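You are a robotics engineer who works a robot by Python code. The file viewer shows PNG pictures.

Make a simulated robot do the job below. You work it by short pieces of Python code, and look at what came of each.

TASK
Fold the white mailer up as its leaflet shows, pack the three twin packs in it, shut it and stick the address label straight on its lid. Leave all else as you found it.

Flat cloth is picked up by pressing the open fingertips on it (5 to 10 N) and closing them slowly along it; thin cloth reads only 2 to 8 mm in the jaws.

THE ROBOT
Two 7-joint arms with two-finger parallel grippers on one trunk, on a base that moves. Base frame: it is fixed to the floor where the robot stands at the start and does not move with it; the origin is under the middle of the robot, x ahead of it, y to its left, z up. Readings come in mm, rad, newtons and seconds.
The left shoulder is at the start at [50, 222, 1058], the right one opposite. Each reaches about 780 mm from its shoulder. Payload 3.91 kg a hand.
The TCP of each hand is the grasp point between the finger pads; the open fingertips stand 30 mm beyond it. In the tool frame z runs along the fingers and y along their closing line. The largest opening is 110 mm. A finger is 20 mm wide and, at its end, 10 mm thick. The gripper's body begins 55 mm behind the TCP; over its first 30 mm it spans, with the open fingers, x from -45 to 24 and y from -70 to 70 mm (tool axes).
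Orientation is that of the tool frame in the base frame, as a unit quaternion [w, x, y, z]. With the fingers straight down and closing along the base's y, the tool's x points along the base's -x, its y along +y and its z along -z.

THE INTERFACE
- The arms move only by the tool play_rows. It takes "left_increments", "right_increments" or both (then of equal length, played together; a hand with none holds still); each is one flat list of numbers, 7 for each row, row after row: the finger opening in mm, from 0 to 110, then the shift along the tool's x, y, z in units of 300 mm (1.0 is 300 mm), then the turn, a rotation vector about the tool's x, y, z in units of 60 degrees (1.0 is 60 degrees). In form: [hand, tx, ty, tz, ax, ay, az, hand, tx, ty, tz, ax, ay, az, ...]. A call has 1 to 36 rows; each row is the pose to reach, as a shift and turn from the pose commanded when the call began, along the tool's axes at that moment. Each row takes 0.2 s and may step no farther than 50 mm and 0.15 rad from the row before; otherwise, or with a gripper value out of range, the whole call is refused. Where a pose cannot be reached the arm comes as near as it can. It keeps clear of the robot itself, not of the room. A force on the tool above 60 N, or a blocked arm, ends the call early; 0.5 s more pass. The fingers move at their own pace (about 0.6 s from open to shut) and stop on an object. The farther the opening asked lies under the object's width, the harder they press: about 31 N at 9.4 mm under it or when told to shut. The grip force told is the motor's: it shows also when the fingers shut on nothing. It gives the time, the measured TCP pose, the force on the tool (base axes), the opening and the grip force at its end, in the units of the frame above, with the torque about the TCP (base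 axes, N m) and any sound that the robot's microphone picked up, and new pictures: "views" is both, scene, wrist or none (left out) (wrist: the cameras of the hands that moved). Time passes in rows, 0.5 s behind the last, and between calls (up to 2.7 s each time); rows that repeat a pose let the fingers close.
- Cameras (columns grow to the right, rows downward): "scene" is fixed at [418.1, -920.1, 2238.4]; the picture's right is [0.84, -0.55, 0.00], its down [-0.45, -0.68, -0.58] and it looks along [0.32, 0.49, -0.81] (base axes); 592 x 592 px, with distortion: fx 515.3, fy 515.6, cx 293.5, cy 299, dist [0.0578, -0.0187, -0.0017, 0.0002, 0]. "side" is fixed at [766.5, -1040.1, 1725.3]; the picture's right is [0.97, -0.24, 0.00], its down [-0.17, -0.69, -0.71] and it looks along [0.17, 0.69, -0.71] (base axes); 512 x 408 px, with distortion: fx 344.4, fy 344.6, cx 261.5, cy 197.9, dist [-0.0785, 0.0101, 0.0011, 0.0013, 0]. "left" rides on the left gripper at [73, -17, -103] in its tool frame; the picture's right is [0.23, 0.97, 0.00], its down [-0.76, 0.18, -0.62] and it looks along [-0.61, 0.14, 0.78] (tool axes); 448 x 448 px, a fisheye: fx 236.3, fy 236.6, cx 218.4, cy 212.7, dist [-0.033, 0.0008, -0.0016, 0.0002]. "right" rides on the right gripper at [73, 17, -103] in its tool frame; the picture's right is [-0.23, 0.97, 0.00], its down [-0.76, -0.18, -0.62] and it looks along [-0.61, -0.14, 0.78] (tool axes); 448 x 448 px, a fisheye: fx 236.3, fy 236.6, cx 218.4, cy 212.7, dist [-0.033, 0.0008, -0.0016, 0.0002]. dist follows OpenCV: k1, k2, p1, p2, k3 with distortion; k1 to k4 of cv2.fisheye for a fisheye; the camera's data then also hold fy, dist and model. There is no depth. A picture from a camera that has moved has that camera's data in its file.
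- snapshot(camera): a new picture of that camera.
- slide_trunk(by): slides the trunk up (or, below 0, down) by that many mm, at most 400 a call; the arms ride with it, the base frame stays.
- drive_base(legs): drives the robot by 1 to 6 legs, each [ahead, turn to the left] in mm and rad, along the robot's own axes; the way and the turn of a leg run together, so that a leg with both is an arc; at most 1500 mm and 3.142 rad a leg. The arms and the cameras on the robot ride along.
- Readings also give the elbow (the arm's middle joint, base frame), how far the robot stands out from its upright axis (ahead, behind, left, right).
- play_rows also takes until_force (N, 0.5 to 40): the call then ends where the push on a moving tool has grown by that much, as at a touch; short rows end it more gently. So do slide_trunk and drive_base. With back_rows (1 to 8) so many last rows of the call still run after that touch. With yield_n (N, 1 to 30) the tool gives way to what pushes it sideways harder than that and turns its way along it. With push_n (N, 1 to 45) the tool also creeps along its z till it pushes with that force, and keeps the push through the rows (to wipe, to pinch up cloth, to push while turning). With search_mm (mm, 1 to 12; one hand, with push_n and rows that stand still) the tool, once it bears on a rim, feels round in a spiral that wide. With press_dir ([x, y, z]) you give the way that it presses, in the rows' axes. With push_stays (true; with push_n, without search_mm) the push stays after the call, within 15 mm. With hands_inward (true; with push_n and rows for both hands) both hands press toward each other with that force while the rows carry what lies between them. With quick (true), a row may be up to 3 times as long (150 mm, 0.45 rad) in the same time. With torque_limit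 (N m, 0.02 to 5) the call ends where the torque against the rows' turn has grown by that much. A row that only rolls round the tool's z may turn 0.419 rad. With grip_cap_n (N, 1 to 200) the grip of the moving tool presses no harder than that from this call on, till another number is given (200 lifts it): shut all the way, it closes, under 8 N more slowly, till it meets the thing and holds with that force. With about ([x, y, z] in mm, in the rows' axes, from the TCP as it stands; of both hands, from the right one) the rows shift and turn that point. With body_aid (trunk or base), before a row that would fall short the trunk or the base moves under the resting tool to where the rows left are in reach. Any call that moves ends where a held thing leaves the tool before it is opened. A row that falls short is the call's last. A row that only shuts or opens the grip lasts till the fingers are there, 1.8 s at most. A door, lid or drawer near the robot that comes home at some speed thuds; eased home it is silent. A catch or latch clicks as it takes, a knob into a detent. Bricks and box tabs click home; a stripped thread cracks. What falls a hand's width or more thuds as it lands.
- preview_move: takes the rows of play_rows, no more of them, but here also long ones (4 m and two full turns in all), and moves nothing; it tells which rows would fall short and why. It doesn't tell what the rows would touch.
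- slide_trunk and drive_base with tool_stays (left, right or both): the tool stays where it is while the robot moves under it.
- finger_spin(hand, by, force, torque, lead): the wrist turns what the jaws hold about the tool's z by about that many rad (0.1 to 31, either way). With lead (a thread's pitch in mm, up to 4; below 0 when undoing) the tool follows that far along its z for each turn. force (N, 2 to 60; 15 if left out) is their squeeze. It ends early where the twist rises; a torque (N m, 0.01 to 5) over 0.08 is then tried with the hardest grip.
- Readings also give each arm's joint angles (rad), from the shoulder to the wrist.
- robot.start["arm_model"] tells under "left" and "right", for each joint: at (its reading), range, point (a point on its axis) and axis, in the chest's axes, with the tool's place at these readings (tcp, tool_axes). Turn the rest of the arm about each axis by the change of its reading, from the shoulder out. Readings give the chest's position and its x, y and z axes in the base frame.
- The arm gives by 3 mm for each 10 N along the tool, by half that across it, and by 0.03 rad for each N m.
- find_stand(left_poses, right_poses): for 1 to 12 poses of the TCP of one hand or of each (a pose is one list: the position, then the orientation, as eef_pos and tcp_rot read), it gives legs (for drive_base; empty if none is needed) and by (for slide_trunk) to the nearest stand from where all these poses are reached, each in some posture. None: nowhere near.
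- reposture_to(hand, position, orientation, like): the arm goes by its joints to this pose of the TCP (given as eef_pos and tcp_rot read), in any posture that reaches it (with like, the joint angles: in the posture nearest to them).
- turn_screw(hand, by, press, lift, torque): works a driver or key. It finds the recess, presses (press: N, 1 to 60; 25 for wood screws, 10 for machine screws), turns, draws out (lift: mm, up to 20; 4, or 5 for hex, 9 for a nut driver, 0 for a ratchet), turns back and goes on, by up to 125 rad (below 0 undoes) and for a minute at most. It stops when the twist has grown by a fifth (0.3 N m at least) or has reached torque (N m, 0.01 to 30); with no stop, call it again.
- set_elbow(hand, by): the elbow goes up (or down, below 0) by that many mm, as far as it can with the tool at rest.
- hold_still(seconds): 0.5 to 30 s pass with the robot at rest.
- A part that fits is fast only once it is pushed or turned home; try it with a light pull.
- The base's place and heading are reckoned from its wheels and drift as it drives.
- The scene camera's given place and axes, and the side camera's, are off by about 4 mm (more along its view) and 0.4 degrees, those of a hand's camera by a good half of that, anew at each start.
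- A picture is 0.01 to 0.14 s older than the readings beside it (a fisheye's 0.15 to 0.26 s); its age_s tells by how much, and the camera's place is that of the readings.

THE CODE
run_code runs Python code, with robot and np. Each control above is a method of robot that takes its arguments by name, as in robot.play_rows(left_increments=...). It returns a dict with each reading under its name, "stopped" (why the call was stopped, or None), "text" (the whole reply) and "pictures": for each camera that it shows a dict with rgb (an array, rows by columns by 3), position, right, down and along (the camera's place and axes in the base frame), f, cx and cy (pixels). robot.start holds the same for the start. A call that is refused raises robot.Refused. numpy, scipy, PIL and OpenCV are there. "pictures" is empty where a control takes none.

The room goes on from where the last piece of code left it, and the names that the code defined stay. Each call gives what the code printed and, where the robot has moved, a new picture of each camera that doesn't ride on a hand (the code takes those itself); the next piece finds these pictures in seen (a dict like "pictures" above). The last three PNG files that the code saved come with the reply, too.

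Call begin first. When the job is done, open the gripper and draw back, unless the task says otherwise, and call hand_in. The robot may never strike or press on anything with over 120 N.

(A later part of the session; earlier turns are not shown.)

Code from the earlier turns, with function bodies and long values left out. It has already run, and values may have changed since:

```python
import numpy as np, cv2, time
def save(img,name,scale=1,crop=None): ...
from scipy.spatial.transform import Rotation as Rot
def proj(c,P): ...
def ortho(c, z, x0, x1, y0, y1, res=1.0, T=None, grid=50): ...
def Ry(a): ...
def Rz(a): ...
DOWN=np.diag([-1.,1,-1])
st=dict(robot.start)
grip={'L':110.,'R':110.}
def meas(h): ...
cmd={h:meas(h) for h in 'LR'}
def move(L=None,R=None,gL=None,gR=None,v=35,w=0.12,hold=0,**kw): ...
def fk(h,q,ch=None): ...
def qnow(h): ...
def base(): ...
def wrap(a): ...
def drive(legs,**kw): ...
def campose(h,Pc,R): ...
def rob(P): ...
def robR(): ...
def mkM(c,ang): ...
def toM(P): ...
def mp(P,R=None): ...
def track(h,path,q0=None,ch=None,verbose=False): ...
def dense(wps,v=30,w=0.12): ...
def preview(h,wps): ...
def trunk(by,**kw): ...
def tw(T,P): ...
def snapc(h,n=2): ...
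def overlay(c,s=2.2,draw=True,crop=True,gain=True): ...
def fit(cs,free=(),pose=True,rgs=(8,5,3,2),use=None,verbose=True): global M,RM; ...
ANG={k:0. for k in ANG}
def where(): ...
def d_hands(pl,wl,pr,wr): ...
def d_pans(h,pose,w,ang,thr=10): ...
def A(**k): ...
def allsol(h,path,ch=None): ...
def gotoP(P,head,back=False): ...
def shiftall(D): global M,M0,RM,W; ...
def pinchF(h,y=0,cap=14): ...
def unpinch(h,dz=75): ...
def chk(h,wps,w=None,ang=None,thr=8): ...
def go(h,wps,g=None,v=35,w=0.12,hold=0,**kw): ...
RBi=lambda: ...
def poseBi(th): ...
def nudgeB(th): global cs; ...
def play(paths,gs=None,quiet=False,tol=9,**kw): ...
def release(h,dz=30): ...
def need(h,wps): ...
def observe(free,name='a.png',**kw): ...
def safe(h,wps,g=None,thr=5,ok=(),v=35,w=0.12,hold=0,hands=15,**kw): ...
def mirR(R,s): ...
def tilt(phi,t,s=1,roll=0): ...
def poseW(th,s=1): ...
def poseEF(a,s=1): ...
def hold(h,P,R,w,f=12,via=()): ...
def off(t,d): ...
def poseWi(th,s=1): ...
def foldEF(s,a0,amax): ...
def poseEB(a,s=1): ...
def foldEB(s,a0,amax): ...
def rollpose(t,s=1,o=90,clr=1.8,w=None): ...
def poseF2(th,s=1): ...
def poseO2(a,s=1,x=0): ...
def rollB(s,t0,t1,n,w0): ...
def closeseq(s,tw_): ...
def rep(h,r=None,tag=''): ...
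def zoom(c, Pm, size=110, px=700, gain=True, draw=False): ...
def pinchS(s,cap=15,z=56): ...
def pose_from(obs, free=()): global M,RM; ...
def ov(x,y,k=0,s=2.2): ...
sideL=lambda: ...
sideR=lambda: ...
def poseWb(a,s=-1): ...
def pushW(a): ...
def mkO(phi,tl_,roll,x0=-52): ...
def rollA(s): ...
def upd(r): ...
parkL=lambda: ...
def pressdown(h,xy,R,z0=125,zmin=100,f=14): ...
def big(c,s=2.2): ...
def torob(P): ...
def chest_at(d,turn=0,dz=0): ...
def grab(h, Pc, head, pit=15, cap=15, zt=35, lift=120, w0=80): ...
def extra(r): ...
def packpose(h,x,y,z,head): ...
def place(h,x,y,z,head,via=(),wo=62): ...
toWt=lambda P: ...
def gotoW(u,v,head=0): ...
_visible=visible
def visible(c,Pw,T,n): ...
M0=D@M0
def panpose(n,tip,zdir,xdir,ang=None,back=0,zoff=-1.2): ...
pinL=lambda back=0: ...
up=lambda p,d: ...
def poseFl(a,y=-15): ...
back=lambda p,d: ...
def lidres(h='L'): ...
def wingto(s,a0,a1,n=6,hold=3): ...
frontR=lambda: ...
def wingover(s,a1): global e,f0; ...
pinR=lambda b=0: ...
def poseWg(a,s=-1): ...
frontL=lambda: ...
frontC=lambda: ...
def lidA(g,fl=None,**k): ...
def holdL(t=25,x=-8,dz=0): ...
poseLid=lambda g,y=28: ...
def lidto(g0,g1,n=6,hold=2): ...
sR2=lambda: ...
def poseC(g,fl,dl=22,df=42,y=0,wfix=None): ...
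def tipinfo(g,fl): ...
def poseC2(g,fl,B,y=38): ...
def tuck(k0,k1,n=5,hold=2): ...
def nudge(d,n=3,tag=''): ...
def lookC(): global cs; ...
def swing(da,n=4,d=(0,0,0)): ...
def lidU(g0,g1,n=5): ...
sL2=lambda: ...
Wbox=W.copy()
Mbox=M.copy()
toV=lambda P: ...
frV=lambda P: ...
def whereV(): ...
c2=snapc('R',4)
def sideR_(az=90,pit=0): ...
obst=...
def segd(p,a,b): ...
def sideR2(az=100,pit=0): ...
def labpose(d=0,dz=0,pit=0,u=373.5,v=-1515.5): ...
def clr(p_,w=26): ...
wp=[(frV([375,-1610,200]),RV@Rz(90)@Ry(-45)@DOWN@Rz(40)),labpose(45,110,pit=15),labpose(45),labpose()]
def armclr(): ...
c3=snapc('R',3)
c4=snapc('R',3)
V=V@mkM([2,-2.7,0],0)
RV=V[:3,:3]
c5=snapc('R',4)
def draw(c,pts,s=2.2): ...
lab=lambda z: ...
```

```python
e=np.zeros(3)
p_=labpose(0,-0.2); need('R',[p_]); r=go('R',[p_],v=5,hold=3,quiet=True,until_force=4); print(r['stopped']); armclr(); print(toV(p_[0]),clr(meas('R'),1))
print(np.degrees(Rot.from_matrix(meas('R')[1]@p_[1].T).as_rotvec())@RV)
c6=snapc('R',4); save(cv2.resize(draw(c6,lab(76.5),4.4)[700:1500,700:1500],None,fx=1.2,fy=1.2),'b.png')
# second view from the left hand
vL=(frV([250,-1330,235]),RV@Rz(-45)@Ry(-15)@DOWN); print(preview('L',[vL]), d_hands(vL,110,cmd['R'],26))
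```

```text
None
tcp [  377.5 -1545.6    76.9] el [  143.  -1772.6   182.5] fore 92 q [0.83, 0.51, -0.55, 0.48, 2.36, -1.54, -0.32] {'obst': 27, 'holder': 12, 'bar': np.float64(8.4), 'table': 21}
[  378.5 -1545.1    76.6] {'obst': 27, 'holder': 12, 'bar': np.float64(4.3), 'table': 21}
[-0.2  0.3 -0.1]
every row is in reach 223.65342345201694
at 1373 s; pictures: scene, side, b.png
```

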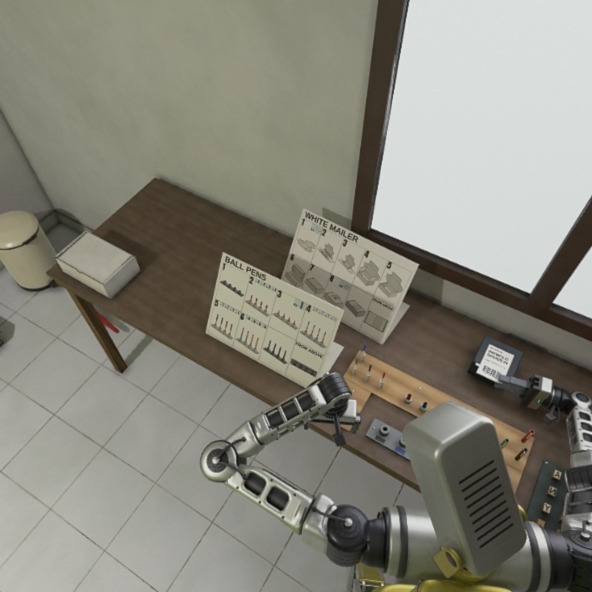

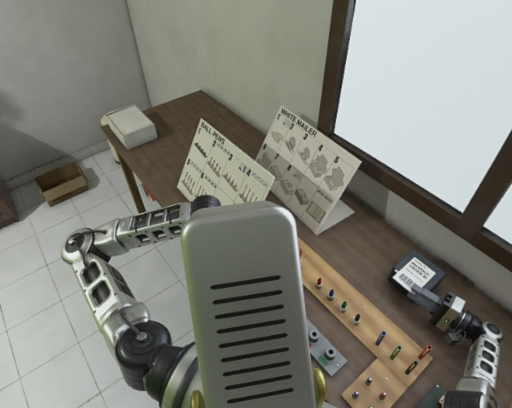

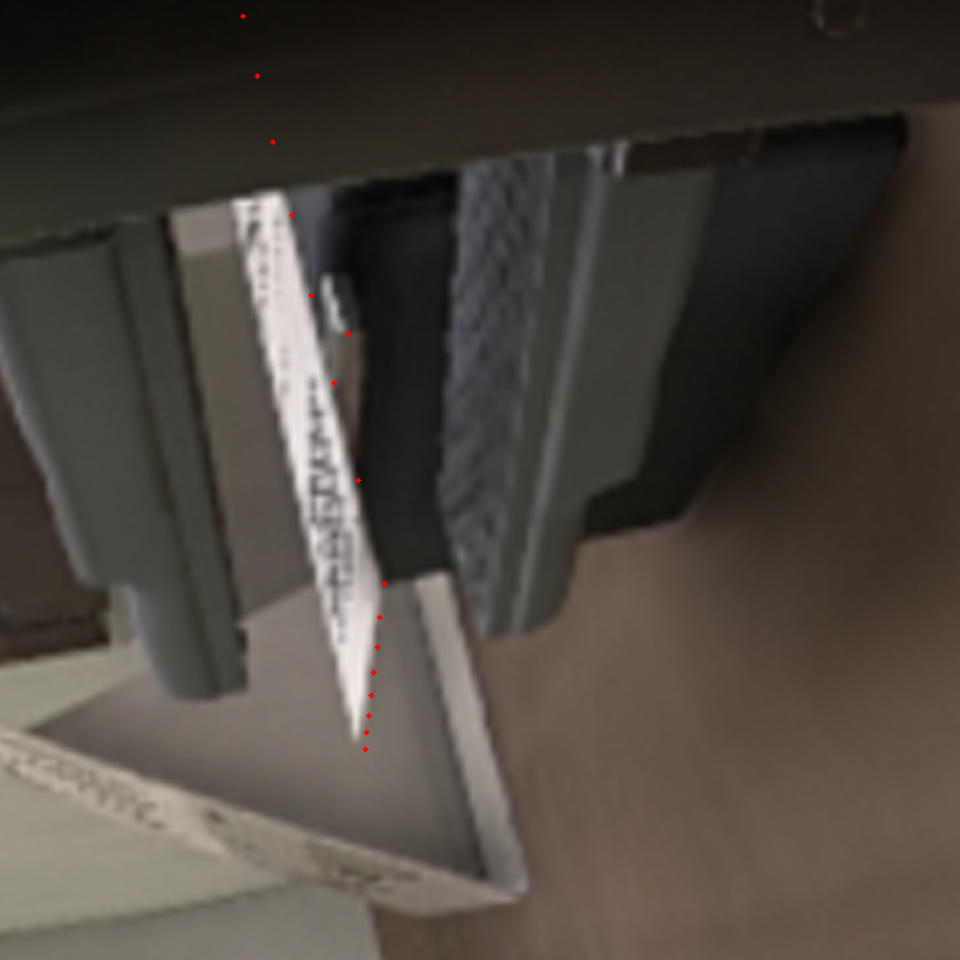

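```python
f0=np.array(st['right_contact_force'])
def repV(r,tag=''): print(tag,toV(meas('R')[0]),'w',st['right_gripper_width'],'gf',st['right_grasp_force'],'F',(np.array(st['right_contact_force'])-f0)@RV,'T',np.array(st['right_ft_torque'])@RV,extra(r))
r=play({'R':[cmd['R']]*4},{'R':7},quiet=True,grip_cap_n=200); repV(r,'7')
r=play({'R':[cmd['R']]*5},{'R':0},quiet=True); repV(r,'shut')
T=np.eye(4);T[:3,:3]=meas('R')[1];T[:3,3]=meas('R')[0]
LAB=np.linalg.inv(T)@V@mkM([425.7,-1494.4,76.8],-0.6)      # label centre in the tool frame
c7=snapc('R',3)
for d in ([-1,0,1.5],[-2,0,2],[-3,0,3],[-3,0,5]):
    r=move(R=(cmd['R'][0]+RV@np.array(d,float),None),v=2,hold=2,quiet=True); repV(r)
    if np.linalg.norm(np.array(st['right_contact_force'])-f0)>10: break
c8=snapc('R',3); save(np.hstack([big(c,4.4)[700:1500,700:1500] for c in (c7,c8)]),'b.png')
```

```text
7 [  377.6 -1545.8    76.9] w 6.7 gf 0.0 F [-0.   0.2  0.2] T [ 0. -0. -0.] 
shut [  377.8 -1545.6    76.4] w 0.2 gf 29.6 F [-0.2  0.3  0.5] T [0. 0. 0.] 
 [  377.6 -1545.7    77.7] w 0.2 gf 29.1 F [0.  1.2 0.9] T [-0. -0.  0.] 
 [  375.4 -1544.8    80.9] w 0.2 gf 29.1 F [0.2 1.  0. ] T [-0. -0.  0.] 
 [  372.3 -1545.7    83.7] w 0.2 gf 29.0 F [ 0.4 -0.1  0.6] T [-0. -0.  0.] 
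 [  368.8 -1545.9    87.7] w 0.2 gf 29.2 F [0.4 0.4 1.1] T [ 0.  0. -0.]
at 1380 s; pictures: scene, side, b.png
```

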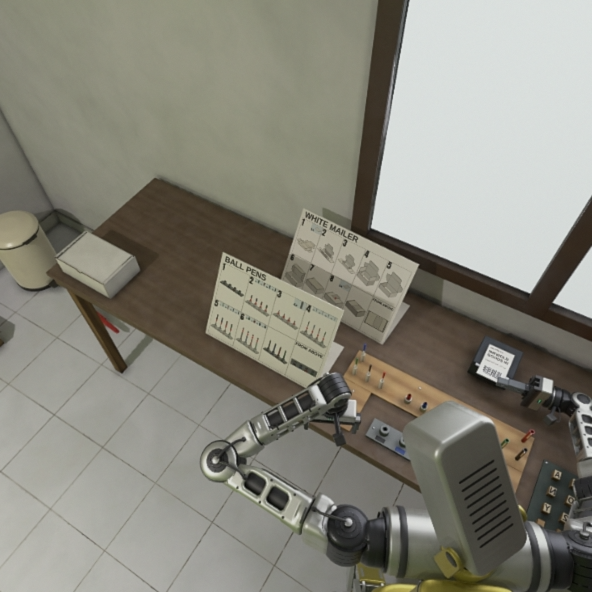

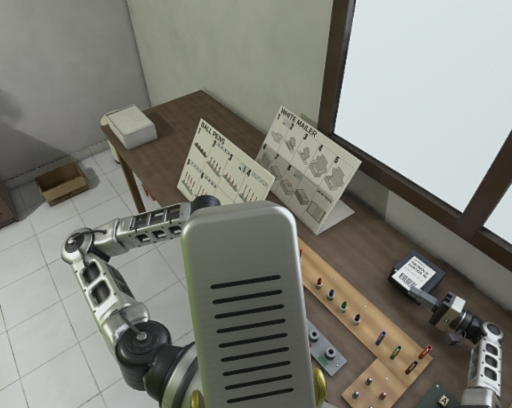

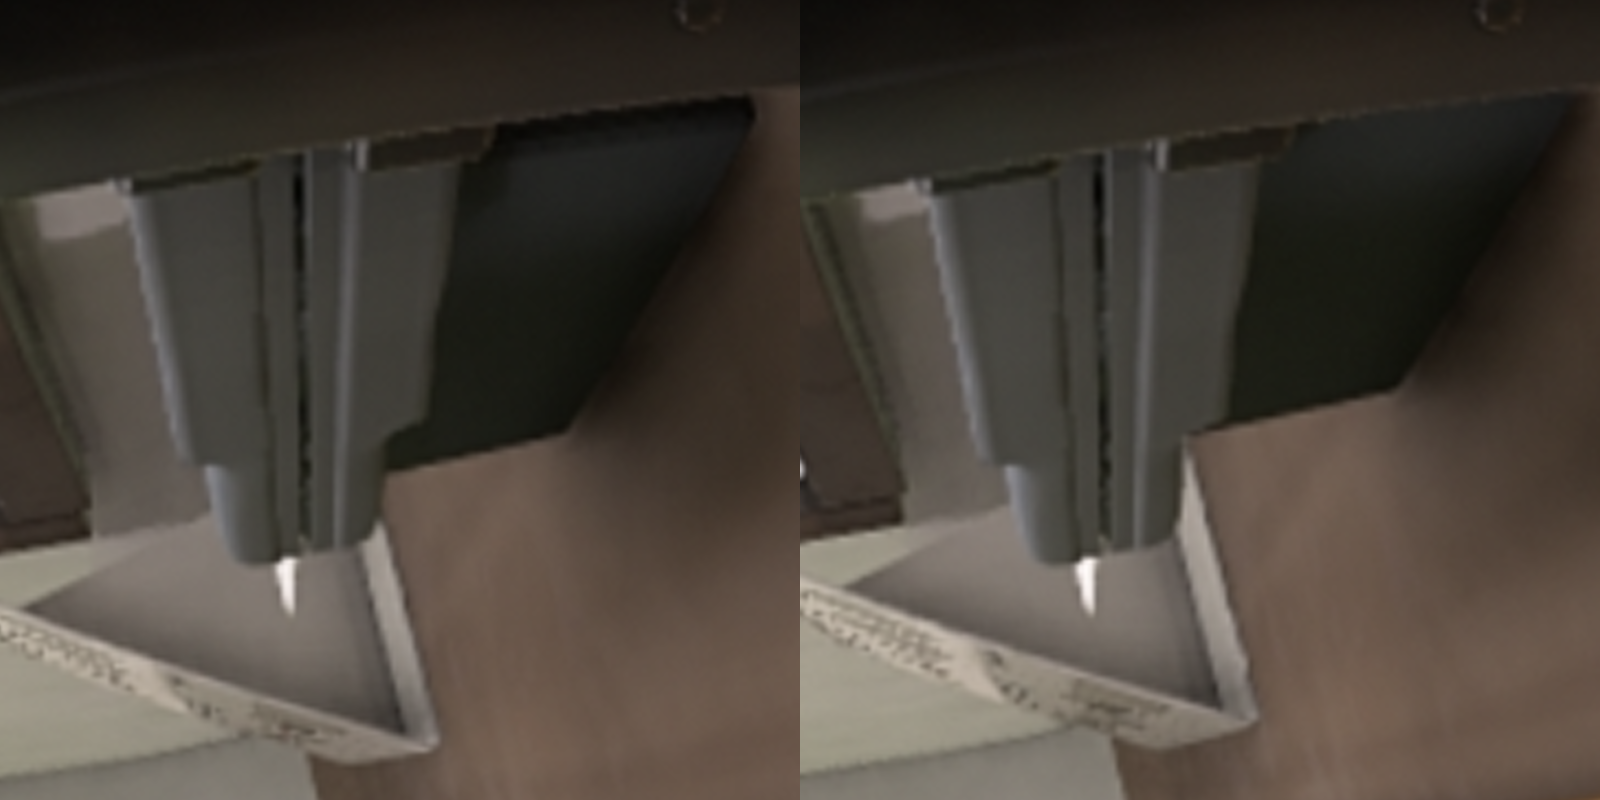

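```python
r=move(R=(cmd['R'][0]+[0,0,40],None),v=6,hold=1,quiet=True); repV(r); armclr()
p_=(cmd['R'][0]+RV@np.array([-10,15,100.]),cmd['R'][1]); need('R',[p_]); r=go('R',[p_],v=12,hold=2,quiet=True); repV(r); armclr()
trunk(70); armclr()
Lc=lambda: (lambda T: T@LAB)(np.r_[np.c_[meas('R')[1],meas('R')[0]],[[0,0,0,1]]])
print('label',toV(Lc()[:3,3]))
vL=campose('L',frV([170,-1330,400]),RV@Rz(-35)@Ry(-40)@DOWN); print(toV(vL[0]),d_hands(vL,110,cmd['R'],26)); need('L',[vL]); go('L',[vL],v=25,hold=3,quiet=True); print(toV(st['left_elbow']))
cL=snapc('L',4)
def drawlab(c,s=2.2):
    im=big(c,s); pts=np.array([[x,y,0] for x in np.linspace(-56.7,56.7,12) for y in(-38.3,38.3)]+[[x,y,0] for x in(-56.7,56.7) for y in np.linspace(-38.3,38.3,8)])
    for u in proj(c,tw(Lc(),pts)): cv2.circle(im,(int(round((447-u[0]+.5)*s-.5)),int(round((447-u[1]+.5)*s-.5))),1,(255,0,0),-1)
    return im
save(drawlab(cL),'a.png')
```

```text
[  369.9 -1544.2   128.5] w 0.2 gf 28.7 F [ 0.1 -0.3  1. ] T [-0. -0. -0.] 
tcp [  369.9 -1544.2   128.5] el [  130.2 -1818.5   181.6] fore 117 q [0.74, 0.65, -0.56, 0.87, 2.44, -1.38, -0.14] {'obst': 48, 'holder': 41, 'bar': np.float64(40.7), 'table': 73}
 [  359.4 -1531.4   227.9] w 0.2 gf 29.7 F [-0.   0.4  0. ] T [-0.  0.  0.] 
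tcp [  359.4 -1531.4   227.9] el [  133.4 -1849.3   204.7] fore 142 q [0.78, 0.78, -0.56, 1.2, 2.45, -1.21, 0.14] {'obst': 115, 'holder': 104, 'bar': np.float64(102.5), 'table': 172}
chest [965.5, -851.5, 1200.3] None
tcp [  357.9 -1531.3   296.9] el [  132.3 -1849.1   276.1] fore 161 q [0.78, 0.78, -0.56, 1.19, 2.46, -1.21, 0.13] {'obst': 124, 'holder': 172, 'bar': np.float64(168.7), 'table': 241}
label [  405.8 -1480.1   297.3]
[  279.8 -1386.1   368. ] 97.51540597728386
[  -39.3 -1169.6   397.6]
at 1389 s; pictures: scene, side, a.png
```

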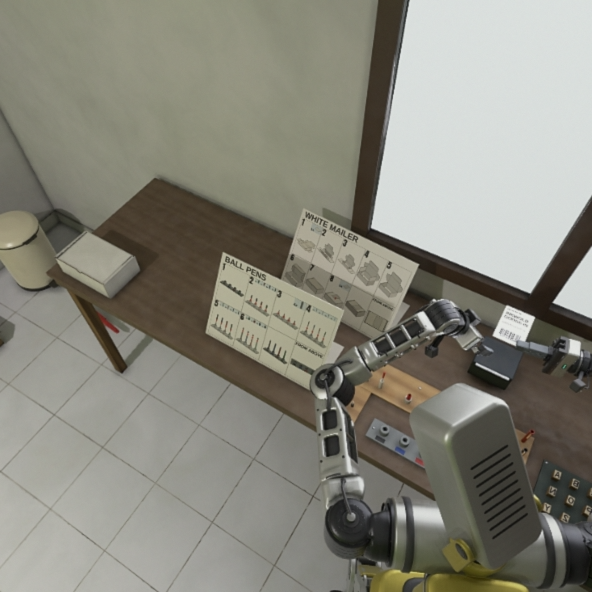

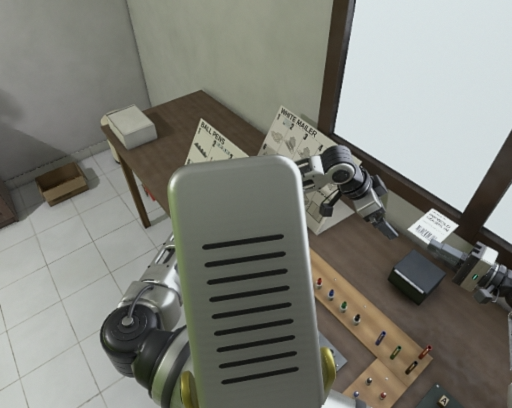

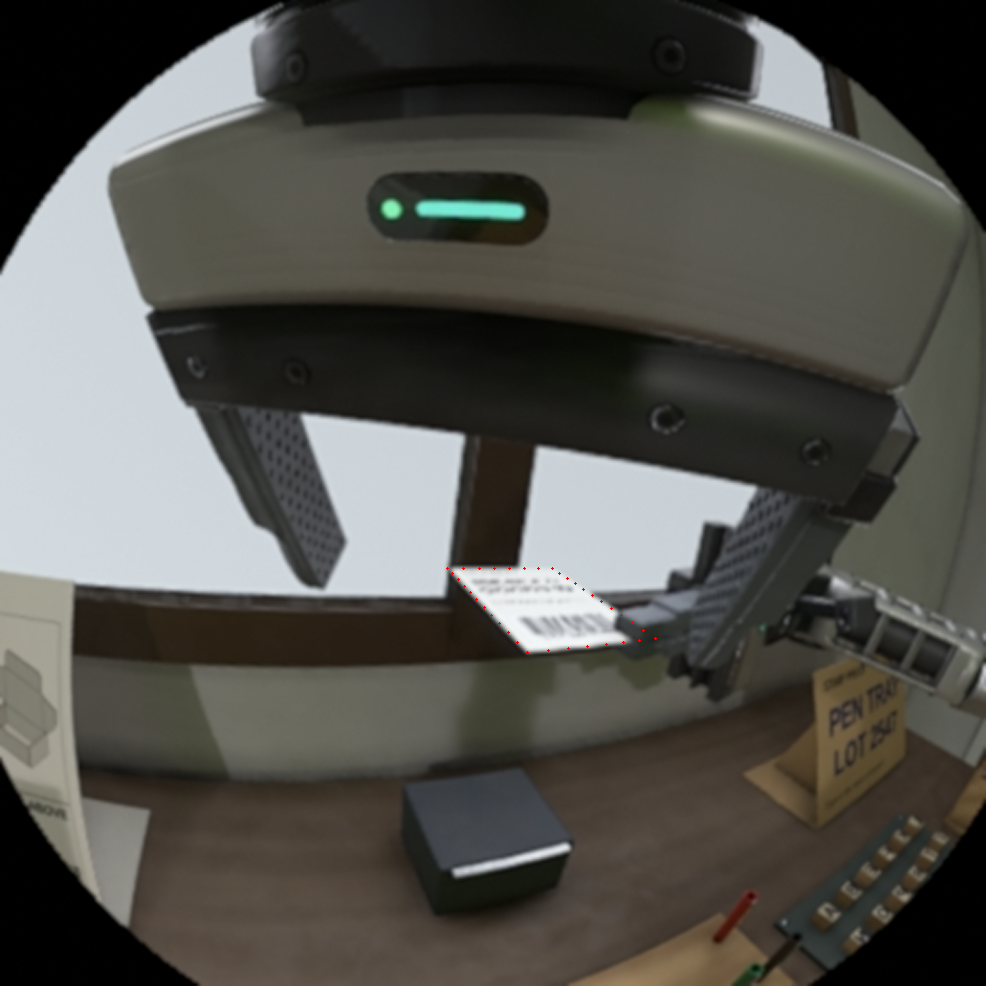

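```python
tL=(rob([330,260,1130]),robR()@Ry(-10)@DOWN); need('L',[tL]); go('L',[tL],v=25,hold=1,quiet=True)
trunk(35)
tR=(rob([420,-130,1160]),robR()@sideR2(75)); need('R',[tR]); go('R',[tR],v=15,w=0.05,hold=1,quiet=True); print(np.round(qnow('R'),2),st['right_elbow'],st['stands out'])
drive([[-300,0]]); whereV()
# carry the table registration made here over to W, then head for the box
W=V.copy(); M=W@np.linalg.inv(Wbox)@Mbox; M0=W@np.linalg.inv(Wbox)@M0; RM=M[:3,:3]
gotoW(-560,-170,0); where(); print(st['right_gripper_width'])
cs=[snapc('L')]; save(overlay(cs[0]),'a.png')
```

```text
chest [965.4, -851.4, 1238.0] None
[ 0.5  1.  -0.5  2.   2.4 -0.7  0.4] [1408.4, -1073.5, 1105.7] [450.0, 293.0, 561.0, 547.0]
base [  760.6 -1069.1] 46.81065186218825 T [ -248.5 -1607.8] stands [450.0, 293.0, 561.0, 547.0] None 
robot in V [ -512.9 -1677.5] 24.5
base [ 453.3 -310.8] 111.84136160953669 T [-213.7 -790.3] stands [449.0, 293.0, 561.0, 547.0] None 
base [149.3 302.1] 116.94068598620102 T [-236.2 -106.6] stands [449.0, 293.0, 561.0, 547.0] None 
base [149.7 301.9] 25.324734544782388 T [-235.9 -106.9] stands [449.0, 293.0, 561.0, 547.0] None 
box in W [ 106.4 -163.1] 1.29 robot in W [-557.8 -177.3] 3.0 robot in M [-664.3    0.8]
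0.2
at 1415 s; pictures: scene, side, a.png
```

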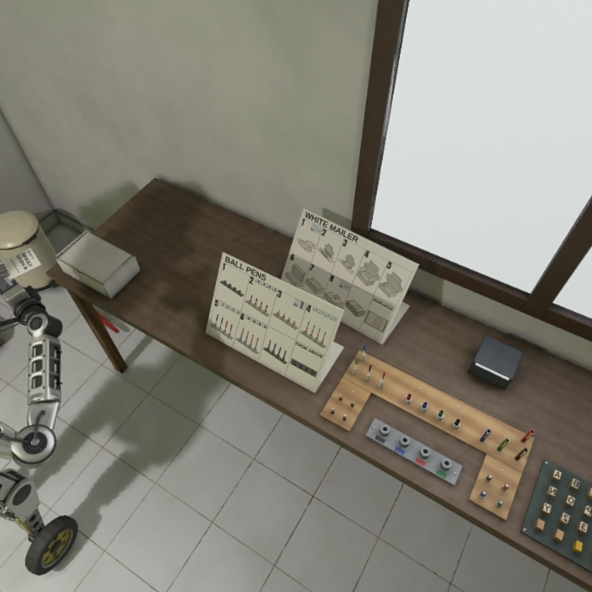

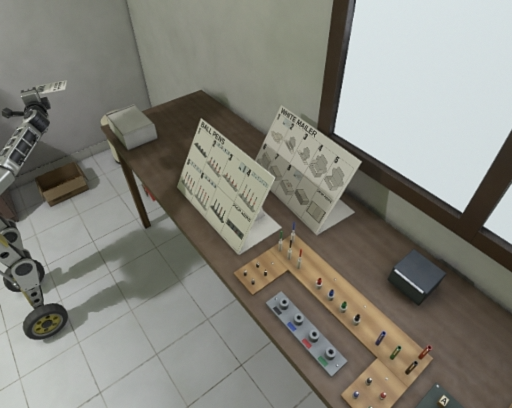

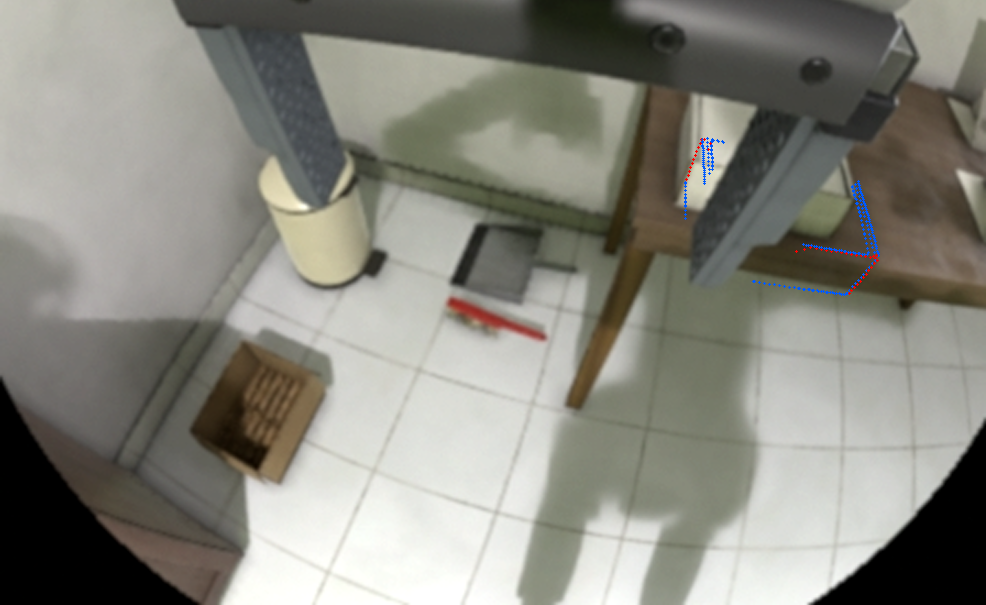

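```python
tL=(rob([370,250,1100]),robR()@Rz(-30)@Ry(-18)@DOWN); need('L',[tL]); print(d_hands(tL,110,cmd['R'],1),tw(np.linalg.inv(Lc()),tL[0])); go('L',[tL],v=25,hold=3,quiet=True)
cs=[snapc('L',3)]; save(overlay(cs[0]),'a.png')
```

```text
295.0464175408248 [-252.5  269.1  -60.4]
at 1417 s; pictures: scene, side, a.png
```

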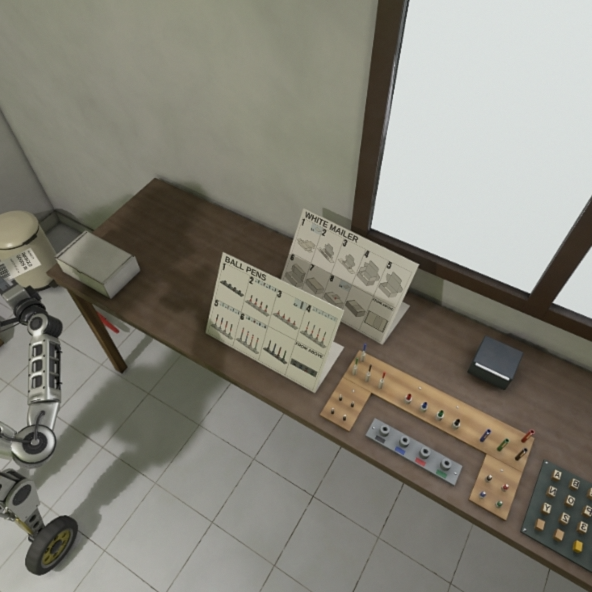

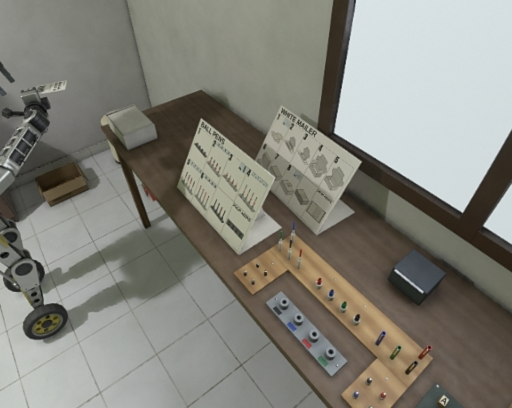

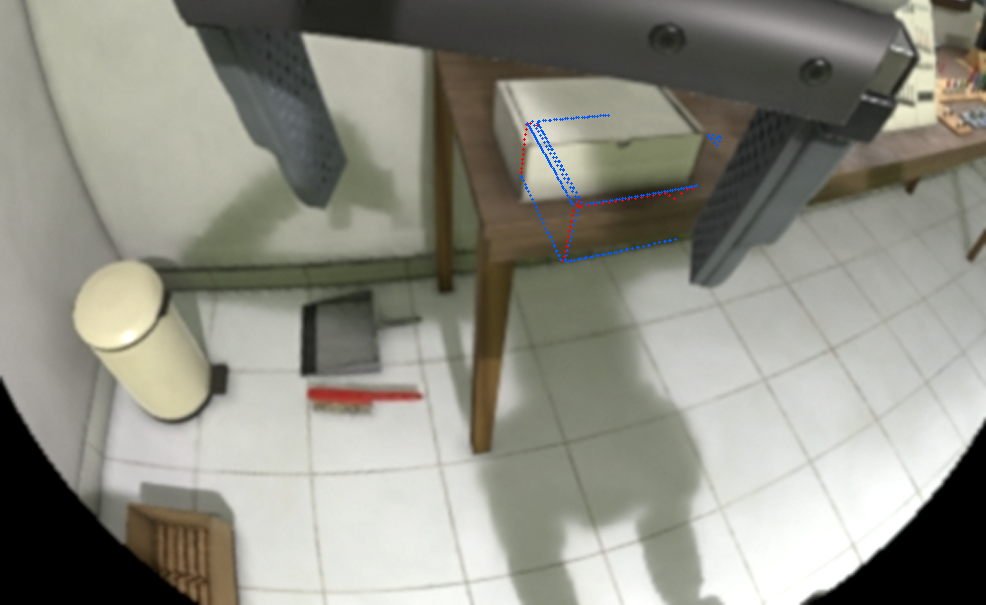

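```python
Mo=M.copy(); c=cs[0]
pose_from([(c,ov(521,199),'oL',(-74.5,115.3)),(c,ov(686,184),'oR',(-74.5,-115.3)),(c,ov(703,131),'oR',(-74.5,-195)),(c,ov(497,80),'oL',(74.5,195)),(c,ov(530,146),'oL',(-74.5,195))])
D=M@np.linalg.inv(Mo); W=D@W; M0=D@M0; where()
b=toM([base()[0],base()[1],0]); a=np.arctan2(-15-b[1],-455-b[0])+np.arctan2(M[1,0],M[0,0])
drive([[0,wrap(a-base()[2])],[np.hypot(-15-b[1],-455-b[0]),0]]); drive([[0,wrap(np.arctan2(M[1,0],M[0,0])-base()[2])]]); where()
print(toM(cmd['L'][0]),toM(cmd['R'][0]),toM(st['right_elbow']))
trunk(-95)
cs=[snapc('L',3)]; save(overlay(cs[0]),'a.png')
```

```text
manual fit [ 0.2 -1.1 -1.1  1.4 -1.   0.2  0.1  0.3  1.2  0.4]
box in W [ 202.6 -149.2] -0.83 robot in W [-557.8 -177.3] 3.0 robot in M [-760.   -39.1]
box in W [ 106.4 -163.1] 1.29 robot in W [-652.5 -219.3] 5.1 robot in M [-760.   -39.1]
base [417.9 434.9] 26.241467016991706 T [ 63.3 -97.1] stands [450.0, 293.0, 569.0, 547.0] None 
base [416.4 436.3] 21.428621537892788 T [ 62.5 -95.2] stands [449.0, 293.0, 569.0, 546.0] None 
box in W [ 106.4 -163.1] 1.29 robot in W [-355.8 -185.2] 1.2 robot in M [-462.6  -11.7]
[-89.2 235.3 318.2] [ -40.7 -144.5  376.8] [-323.8 -487.7  319.7]
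chest [418.7, 435.7, 1143.2] None
at 1423 s; pictures: scene, side, a.png
```

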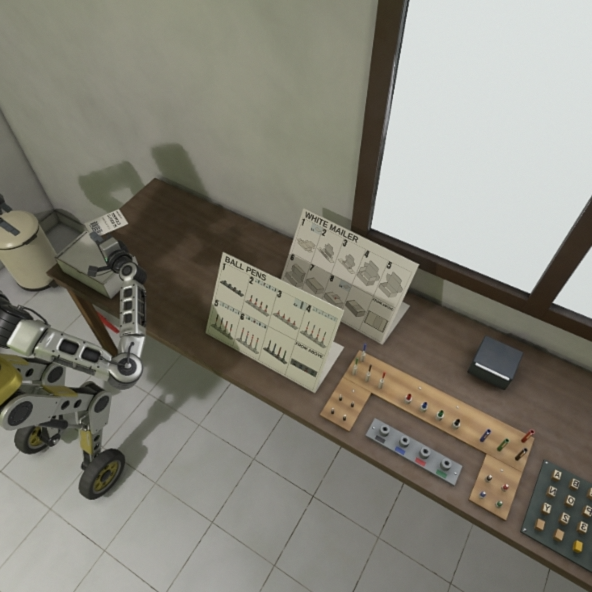

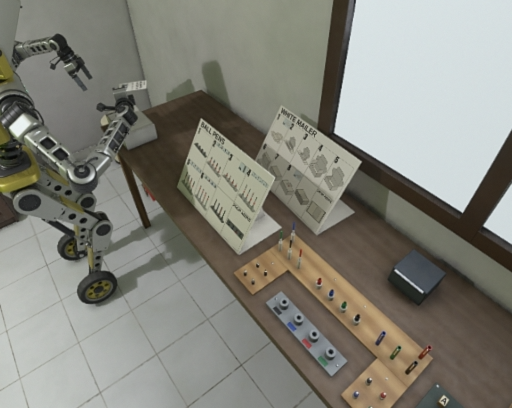

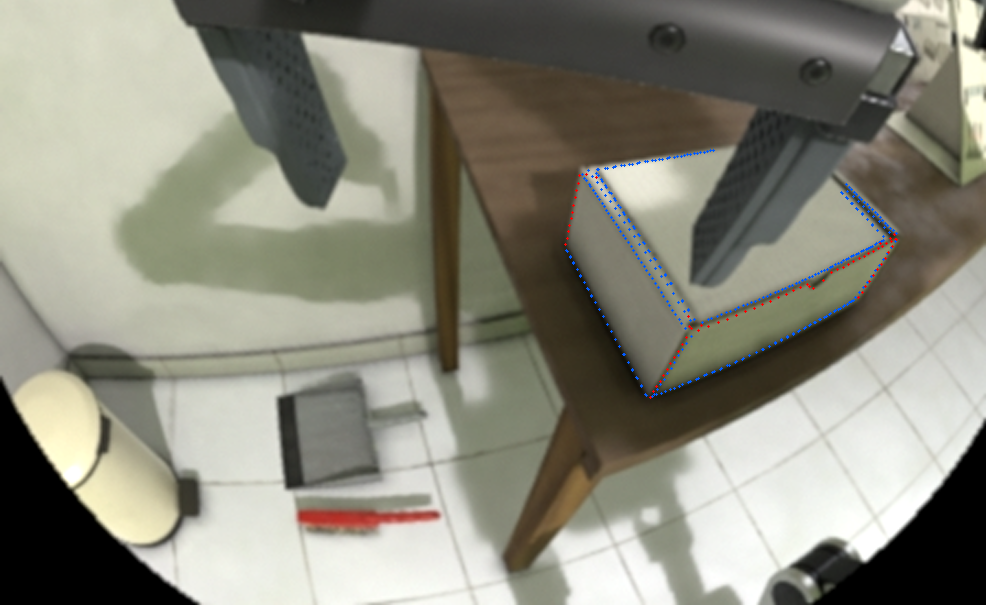

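```python
print(np.round(LAB,3).tolist())
xl=LAB[:3,0].copy(); xl[1]=0; xl/=np.linalg.norm(xl); zl_=np.array([0,np.sign(LAB[1,2]),0]); LAB[:3,:3]=np.c_[xl,np.cross(zl_,xl),zl_]; LAB[1,3]=0
LX,LY,LA=1.0,-19.0,0.0
def labtool(th,dz=0):
    R=Rz(LA)@Ry(th); T=np.eye(4); T[:3,:3]=R; F=np.array([LX,LY,0])+Rz(LA)@[56.7,0,0]+[0,0,78.8+dz]; T[:3,3]=F-56.7*R[:,0]; T=M@T@np.linalg.inv(LAB); return T[:3,3],T[:3,:3]
for th in (8,9.5,11,13):
    p_=labtool(th); print(th,toM(p_[0]),d_pans('R',p_,1,ANG,10),d_pans('R',p_,8,ANG,10))
wp=[labtool(5,130),labtool(11,35)]
chk('R',wp+[labtool(11)]); print(preview('R',wp+[labtool(11)]))
vL=mp([5,70,190],Rz(-90)@Ry(-18)@DOWN); chk('L',[vL]); print(d_hands(vL,110,labtool(11,35),1))
```

```text
[[-0.985, -0.173, 0.007, -55.622], [0.006, 0.004, 1.0, 0.875], [-0.173, 0.985, -0.003, 42.726], [0.0, 0.0, 0.0, 1.0]]
8 [-45.4 -70.7  93.3] {'lid': 2.6, 'eFR': 2.1, 'eFR/body': 7.6, 'oR': -2.6, 'oR/body': 3.6, 'sR': -2.6, 'sR/body': 3.6, 'iR': -0.5, 'wR': 2.6} {'lid': -0.7, 'flap': 9.9, 'eFR': -1.4, 'eFR/body': 7.6, 'oR': -5.5, 'oR/body': 3.6, 'sR': -5.5, 'sR/body': 3.6, 'iR': -3.4, 'wR': -0.6}
9.5 [-45.  -70.7  96. ] {'lid': 5.0, 'eFR': 4.4, 'eFR/body': 7.6, 'oR': -0.6, 'oR/body': 3.7, 'sR': -0.6, 'sR/body': 3.7, 'iR': 0.1, 'wR': 5.0} {'lid': 1.6, 'eFR': 0.9, 'eFR/body': 7.6, 'oR': -3.5, 'oR/body': 3.7, 'sR': -3.5, 'sR/body': 3.7, 'iR': -1.6, 'wR': 1.7}
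11 [-44.5 -70.7  98.7] {'lid': 7.3, 'eFR': 6.6, 'eFR/body': 7.6, 'oR': 1.6, 'oR/body': 3.6, 'sR': 1.5, 'sR/body': 3.7, 'iR': 2.0, 'wR': 7.3} {'lid': 3.9, 'eFR': 3.1, 'eFR/body': 7.6, 'oR': -1.7, 'oR/body': 3.6, 'sR': -1.7, 'sR/body': 3.7, 'iR': -0.2, 'wR': 4.0}
13 [-43.7 -70.7 102.2] {'lid': 9.7, 'eFR': 9.5, 'eFR/body': 7.6, 'oR': 4.5, 'oR/body': 3.7, 'sR': 4.4, 'sR/body': 3.7, 'iR': 4.8, 'wR': 9.6} {'lid': 7.0, 'eFR': 6.0, 'eFR/body': 7.6, 'oR': 1.2, 'oR/body': 3.7, 'sR': 1.2, 'sR/body': 3.7, 'iR': 1.4, 'wR': 7.0}
chk R {'oR/body': 3.6, 'sR/body': 3.7, 'eFR/body': 7.6, 'lid': 7.8, 'eFR': 7.1, 'oR': 2.0, 'sR': 2.0, 'iR': 2.4, 'wR': 7.7} table 38 hands 215 ik [0.0, 0.0, 0.49]
every row is in reach
chk L {} table 161 hands 162 ik [0.0, 0.0, 0.26]
93.93963659467855
at 1423 s; pictures: scene, side
```

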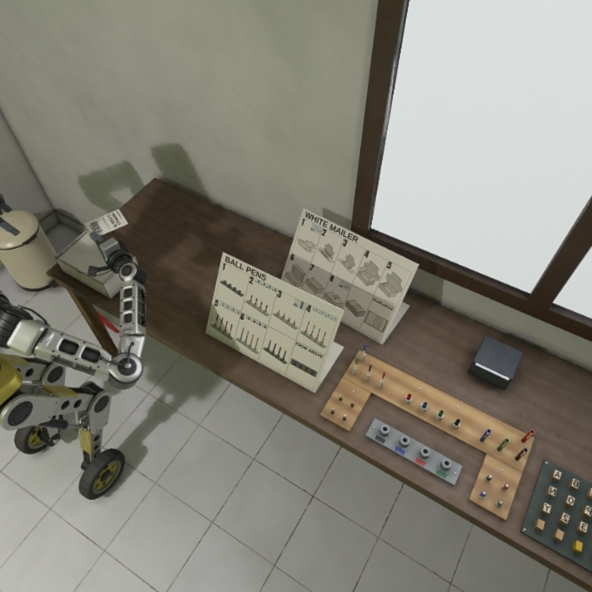

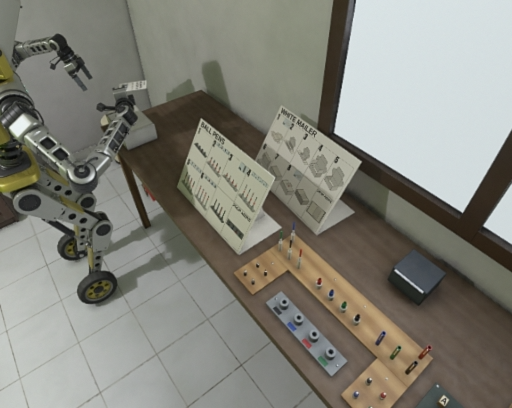

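```python
TH=13.5
safe('R',[labtool(5,130),labtool(TH,45)],thr=3,v=15,w=0.05,hold=2); e=cmd['R'][0]-meas('R')[0]
safe('L',[vL],thr=10,hold=3); c1=snapc('L',4)
vL2=mp([-20,75,200],Rz(-60)@Ry(-22)@DOWN); safe('L',[vL2],thr=10,hold=3); c2=snapc('L',4); cR=snapc('R',3)
def labimg(c,res=0.25):
    im=ortho(c,0,-70,70,-55,55,res,Lc(),10); return im
save(np.hstack([overlay(c1),overlay(c2)]),'a.png'); save(np.hstack([labimg(c1),labimg(c2),cv2.resize(overlay(cR),(913,560))]),'b.png')
```

```text
at 1430 s; pictures: scene, side, a.png, b.png
```

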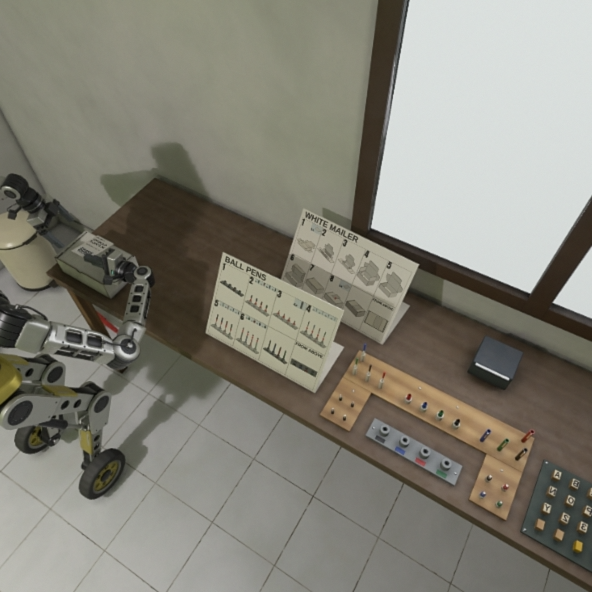

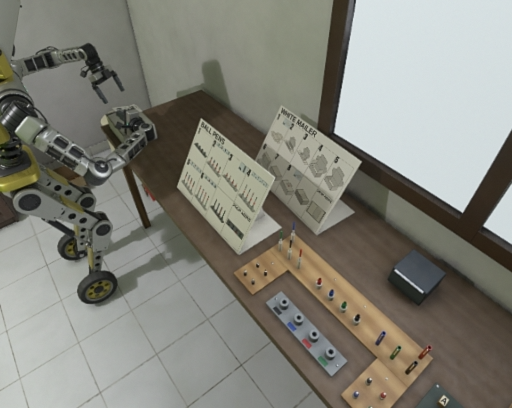

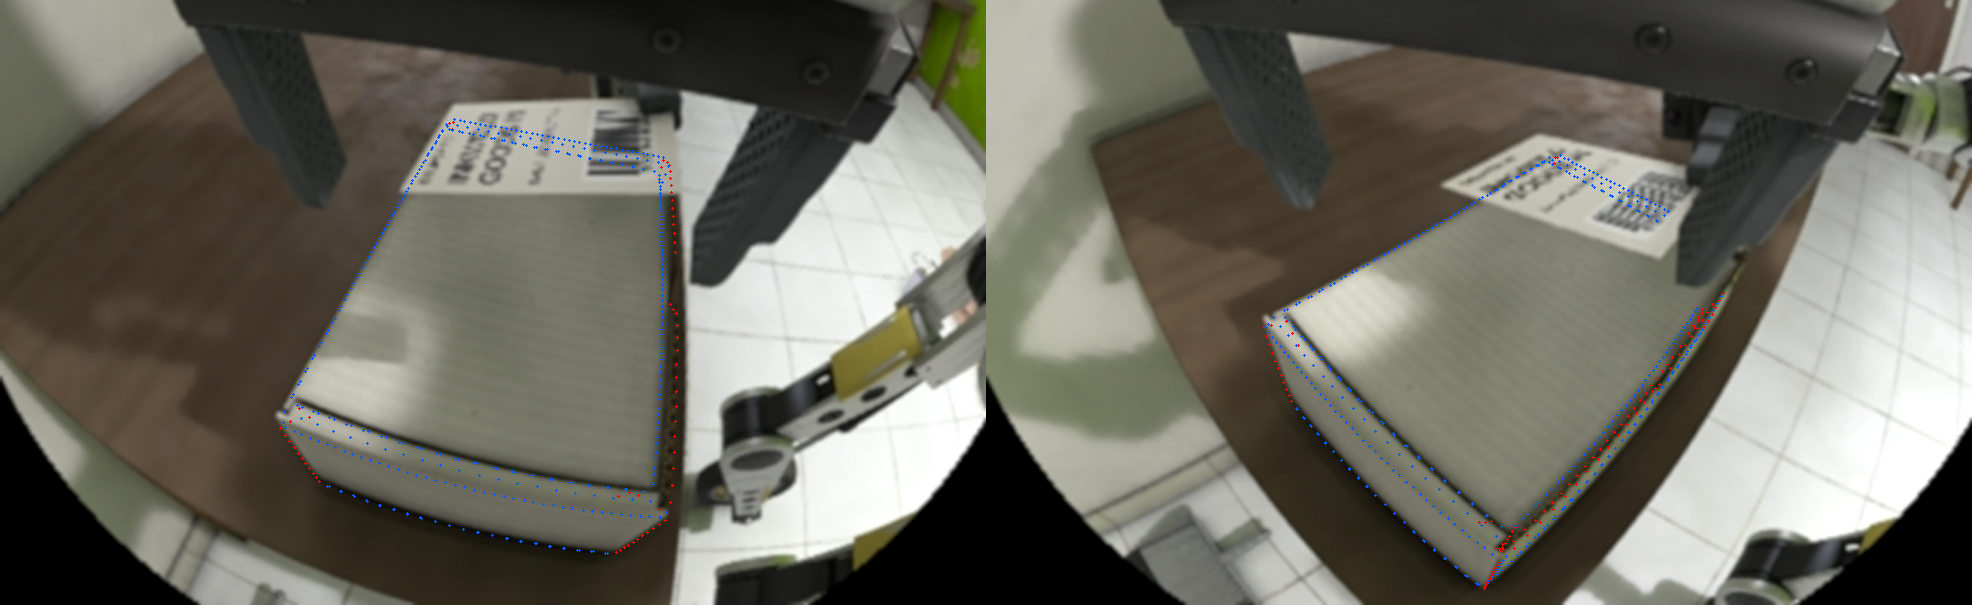

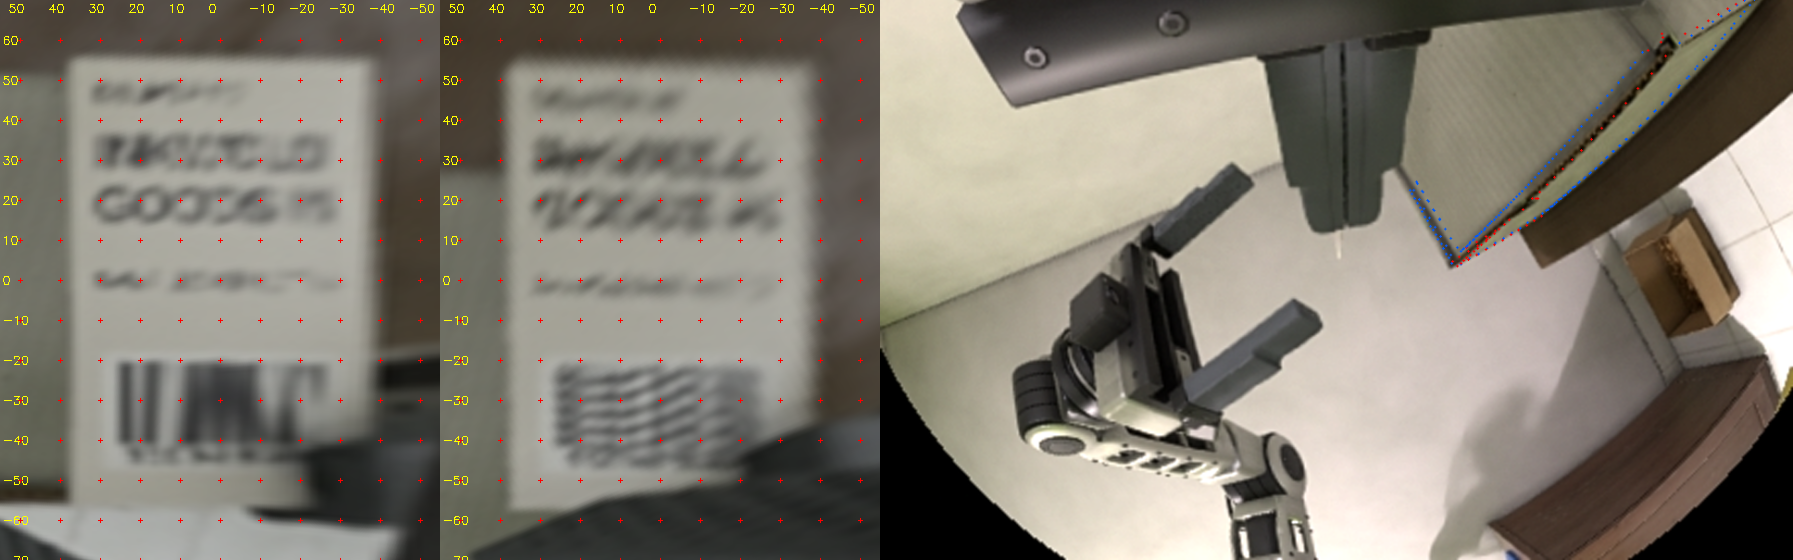

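```python
def visible(c,Pw,T,n):
    uv,ok=_visible(c,Pw,T,n)
    if 'lab' in c:
        hull=cv2.convexHull(proj(c,tw(c['lab'],np.array([[x,y,0] for x in np.linspace(-60,60,5) for y in np.linspace(-42,42,4)]))).astype(np.float32))
        ok=ok&np.array([cv2.pointPolygonTest(hull,(float(u[0]),float(u[1])),True)<-3 for u in uv])
    return uv,ok
for c in (c1,c2,cR): c['lab']=Lc()
Mo=M.copy(); fit([c1,c2,cR,cs[0]],['F'],rgs=(4,3,2),use=['F','oL','oR','base']); where(); print(np.linalg.inv(Mo)@M)
save(np.vstack([np.hstack([ortho(c,79,-95,95,-135,135,0.3,M,20) for c in (c1,c2)]),np.hstack([ortho(c,79,-95,95,-135,135,0.3,M,20) for c in (cR,cs[0])])]),'a.png')
```

```text
fit n 182 med 0.24 pose vs M0 [-57.7 145.5] 4.72 {'F': np.float64(88.9)}
box in W [ 106.1 -164.4] 0.67 robot in W [-355.8 -185.2] 1.2 robot in M [-462.2  -15.4]
[[ 1.   0.   0.  -0.2]
 [-0.   1.   0.  -1.3]
 [ 0.   0.   1.   0. ]
 [ 0.   0.   0.   1. ]]
at 1430 s; pictures: a.png
```

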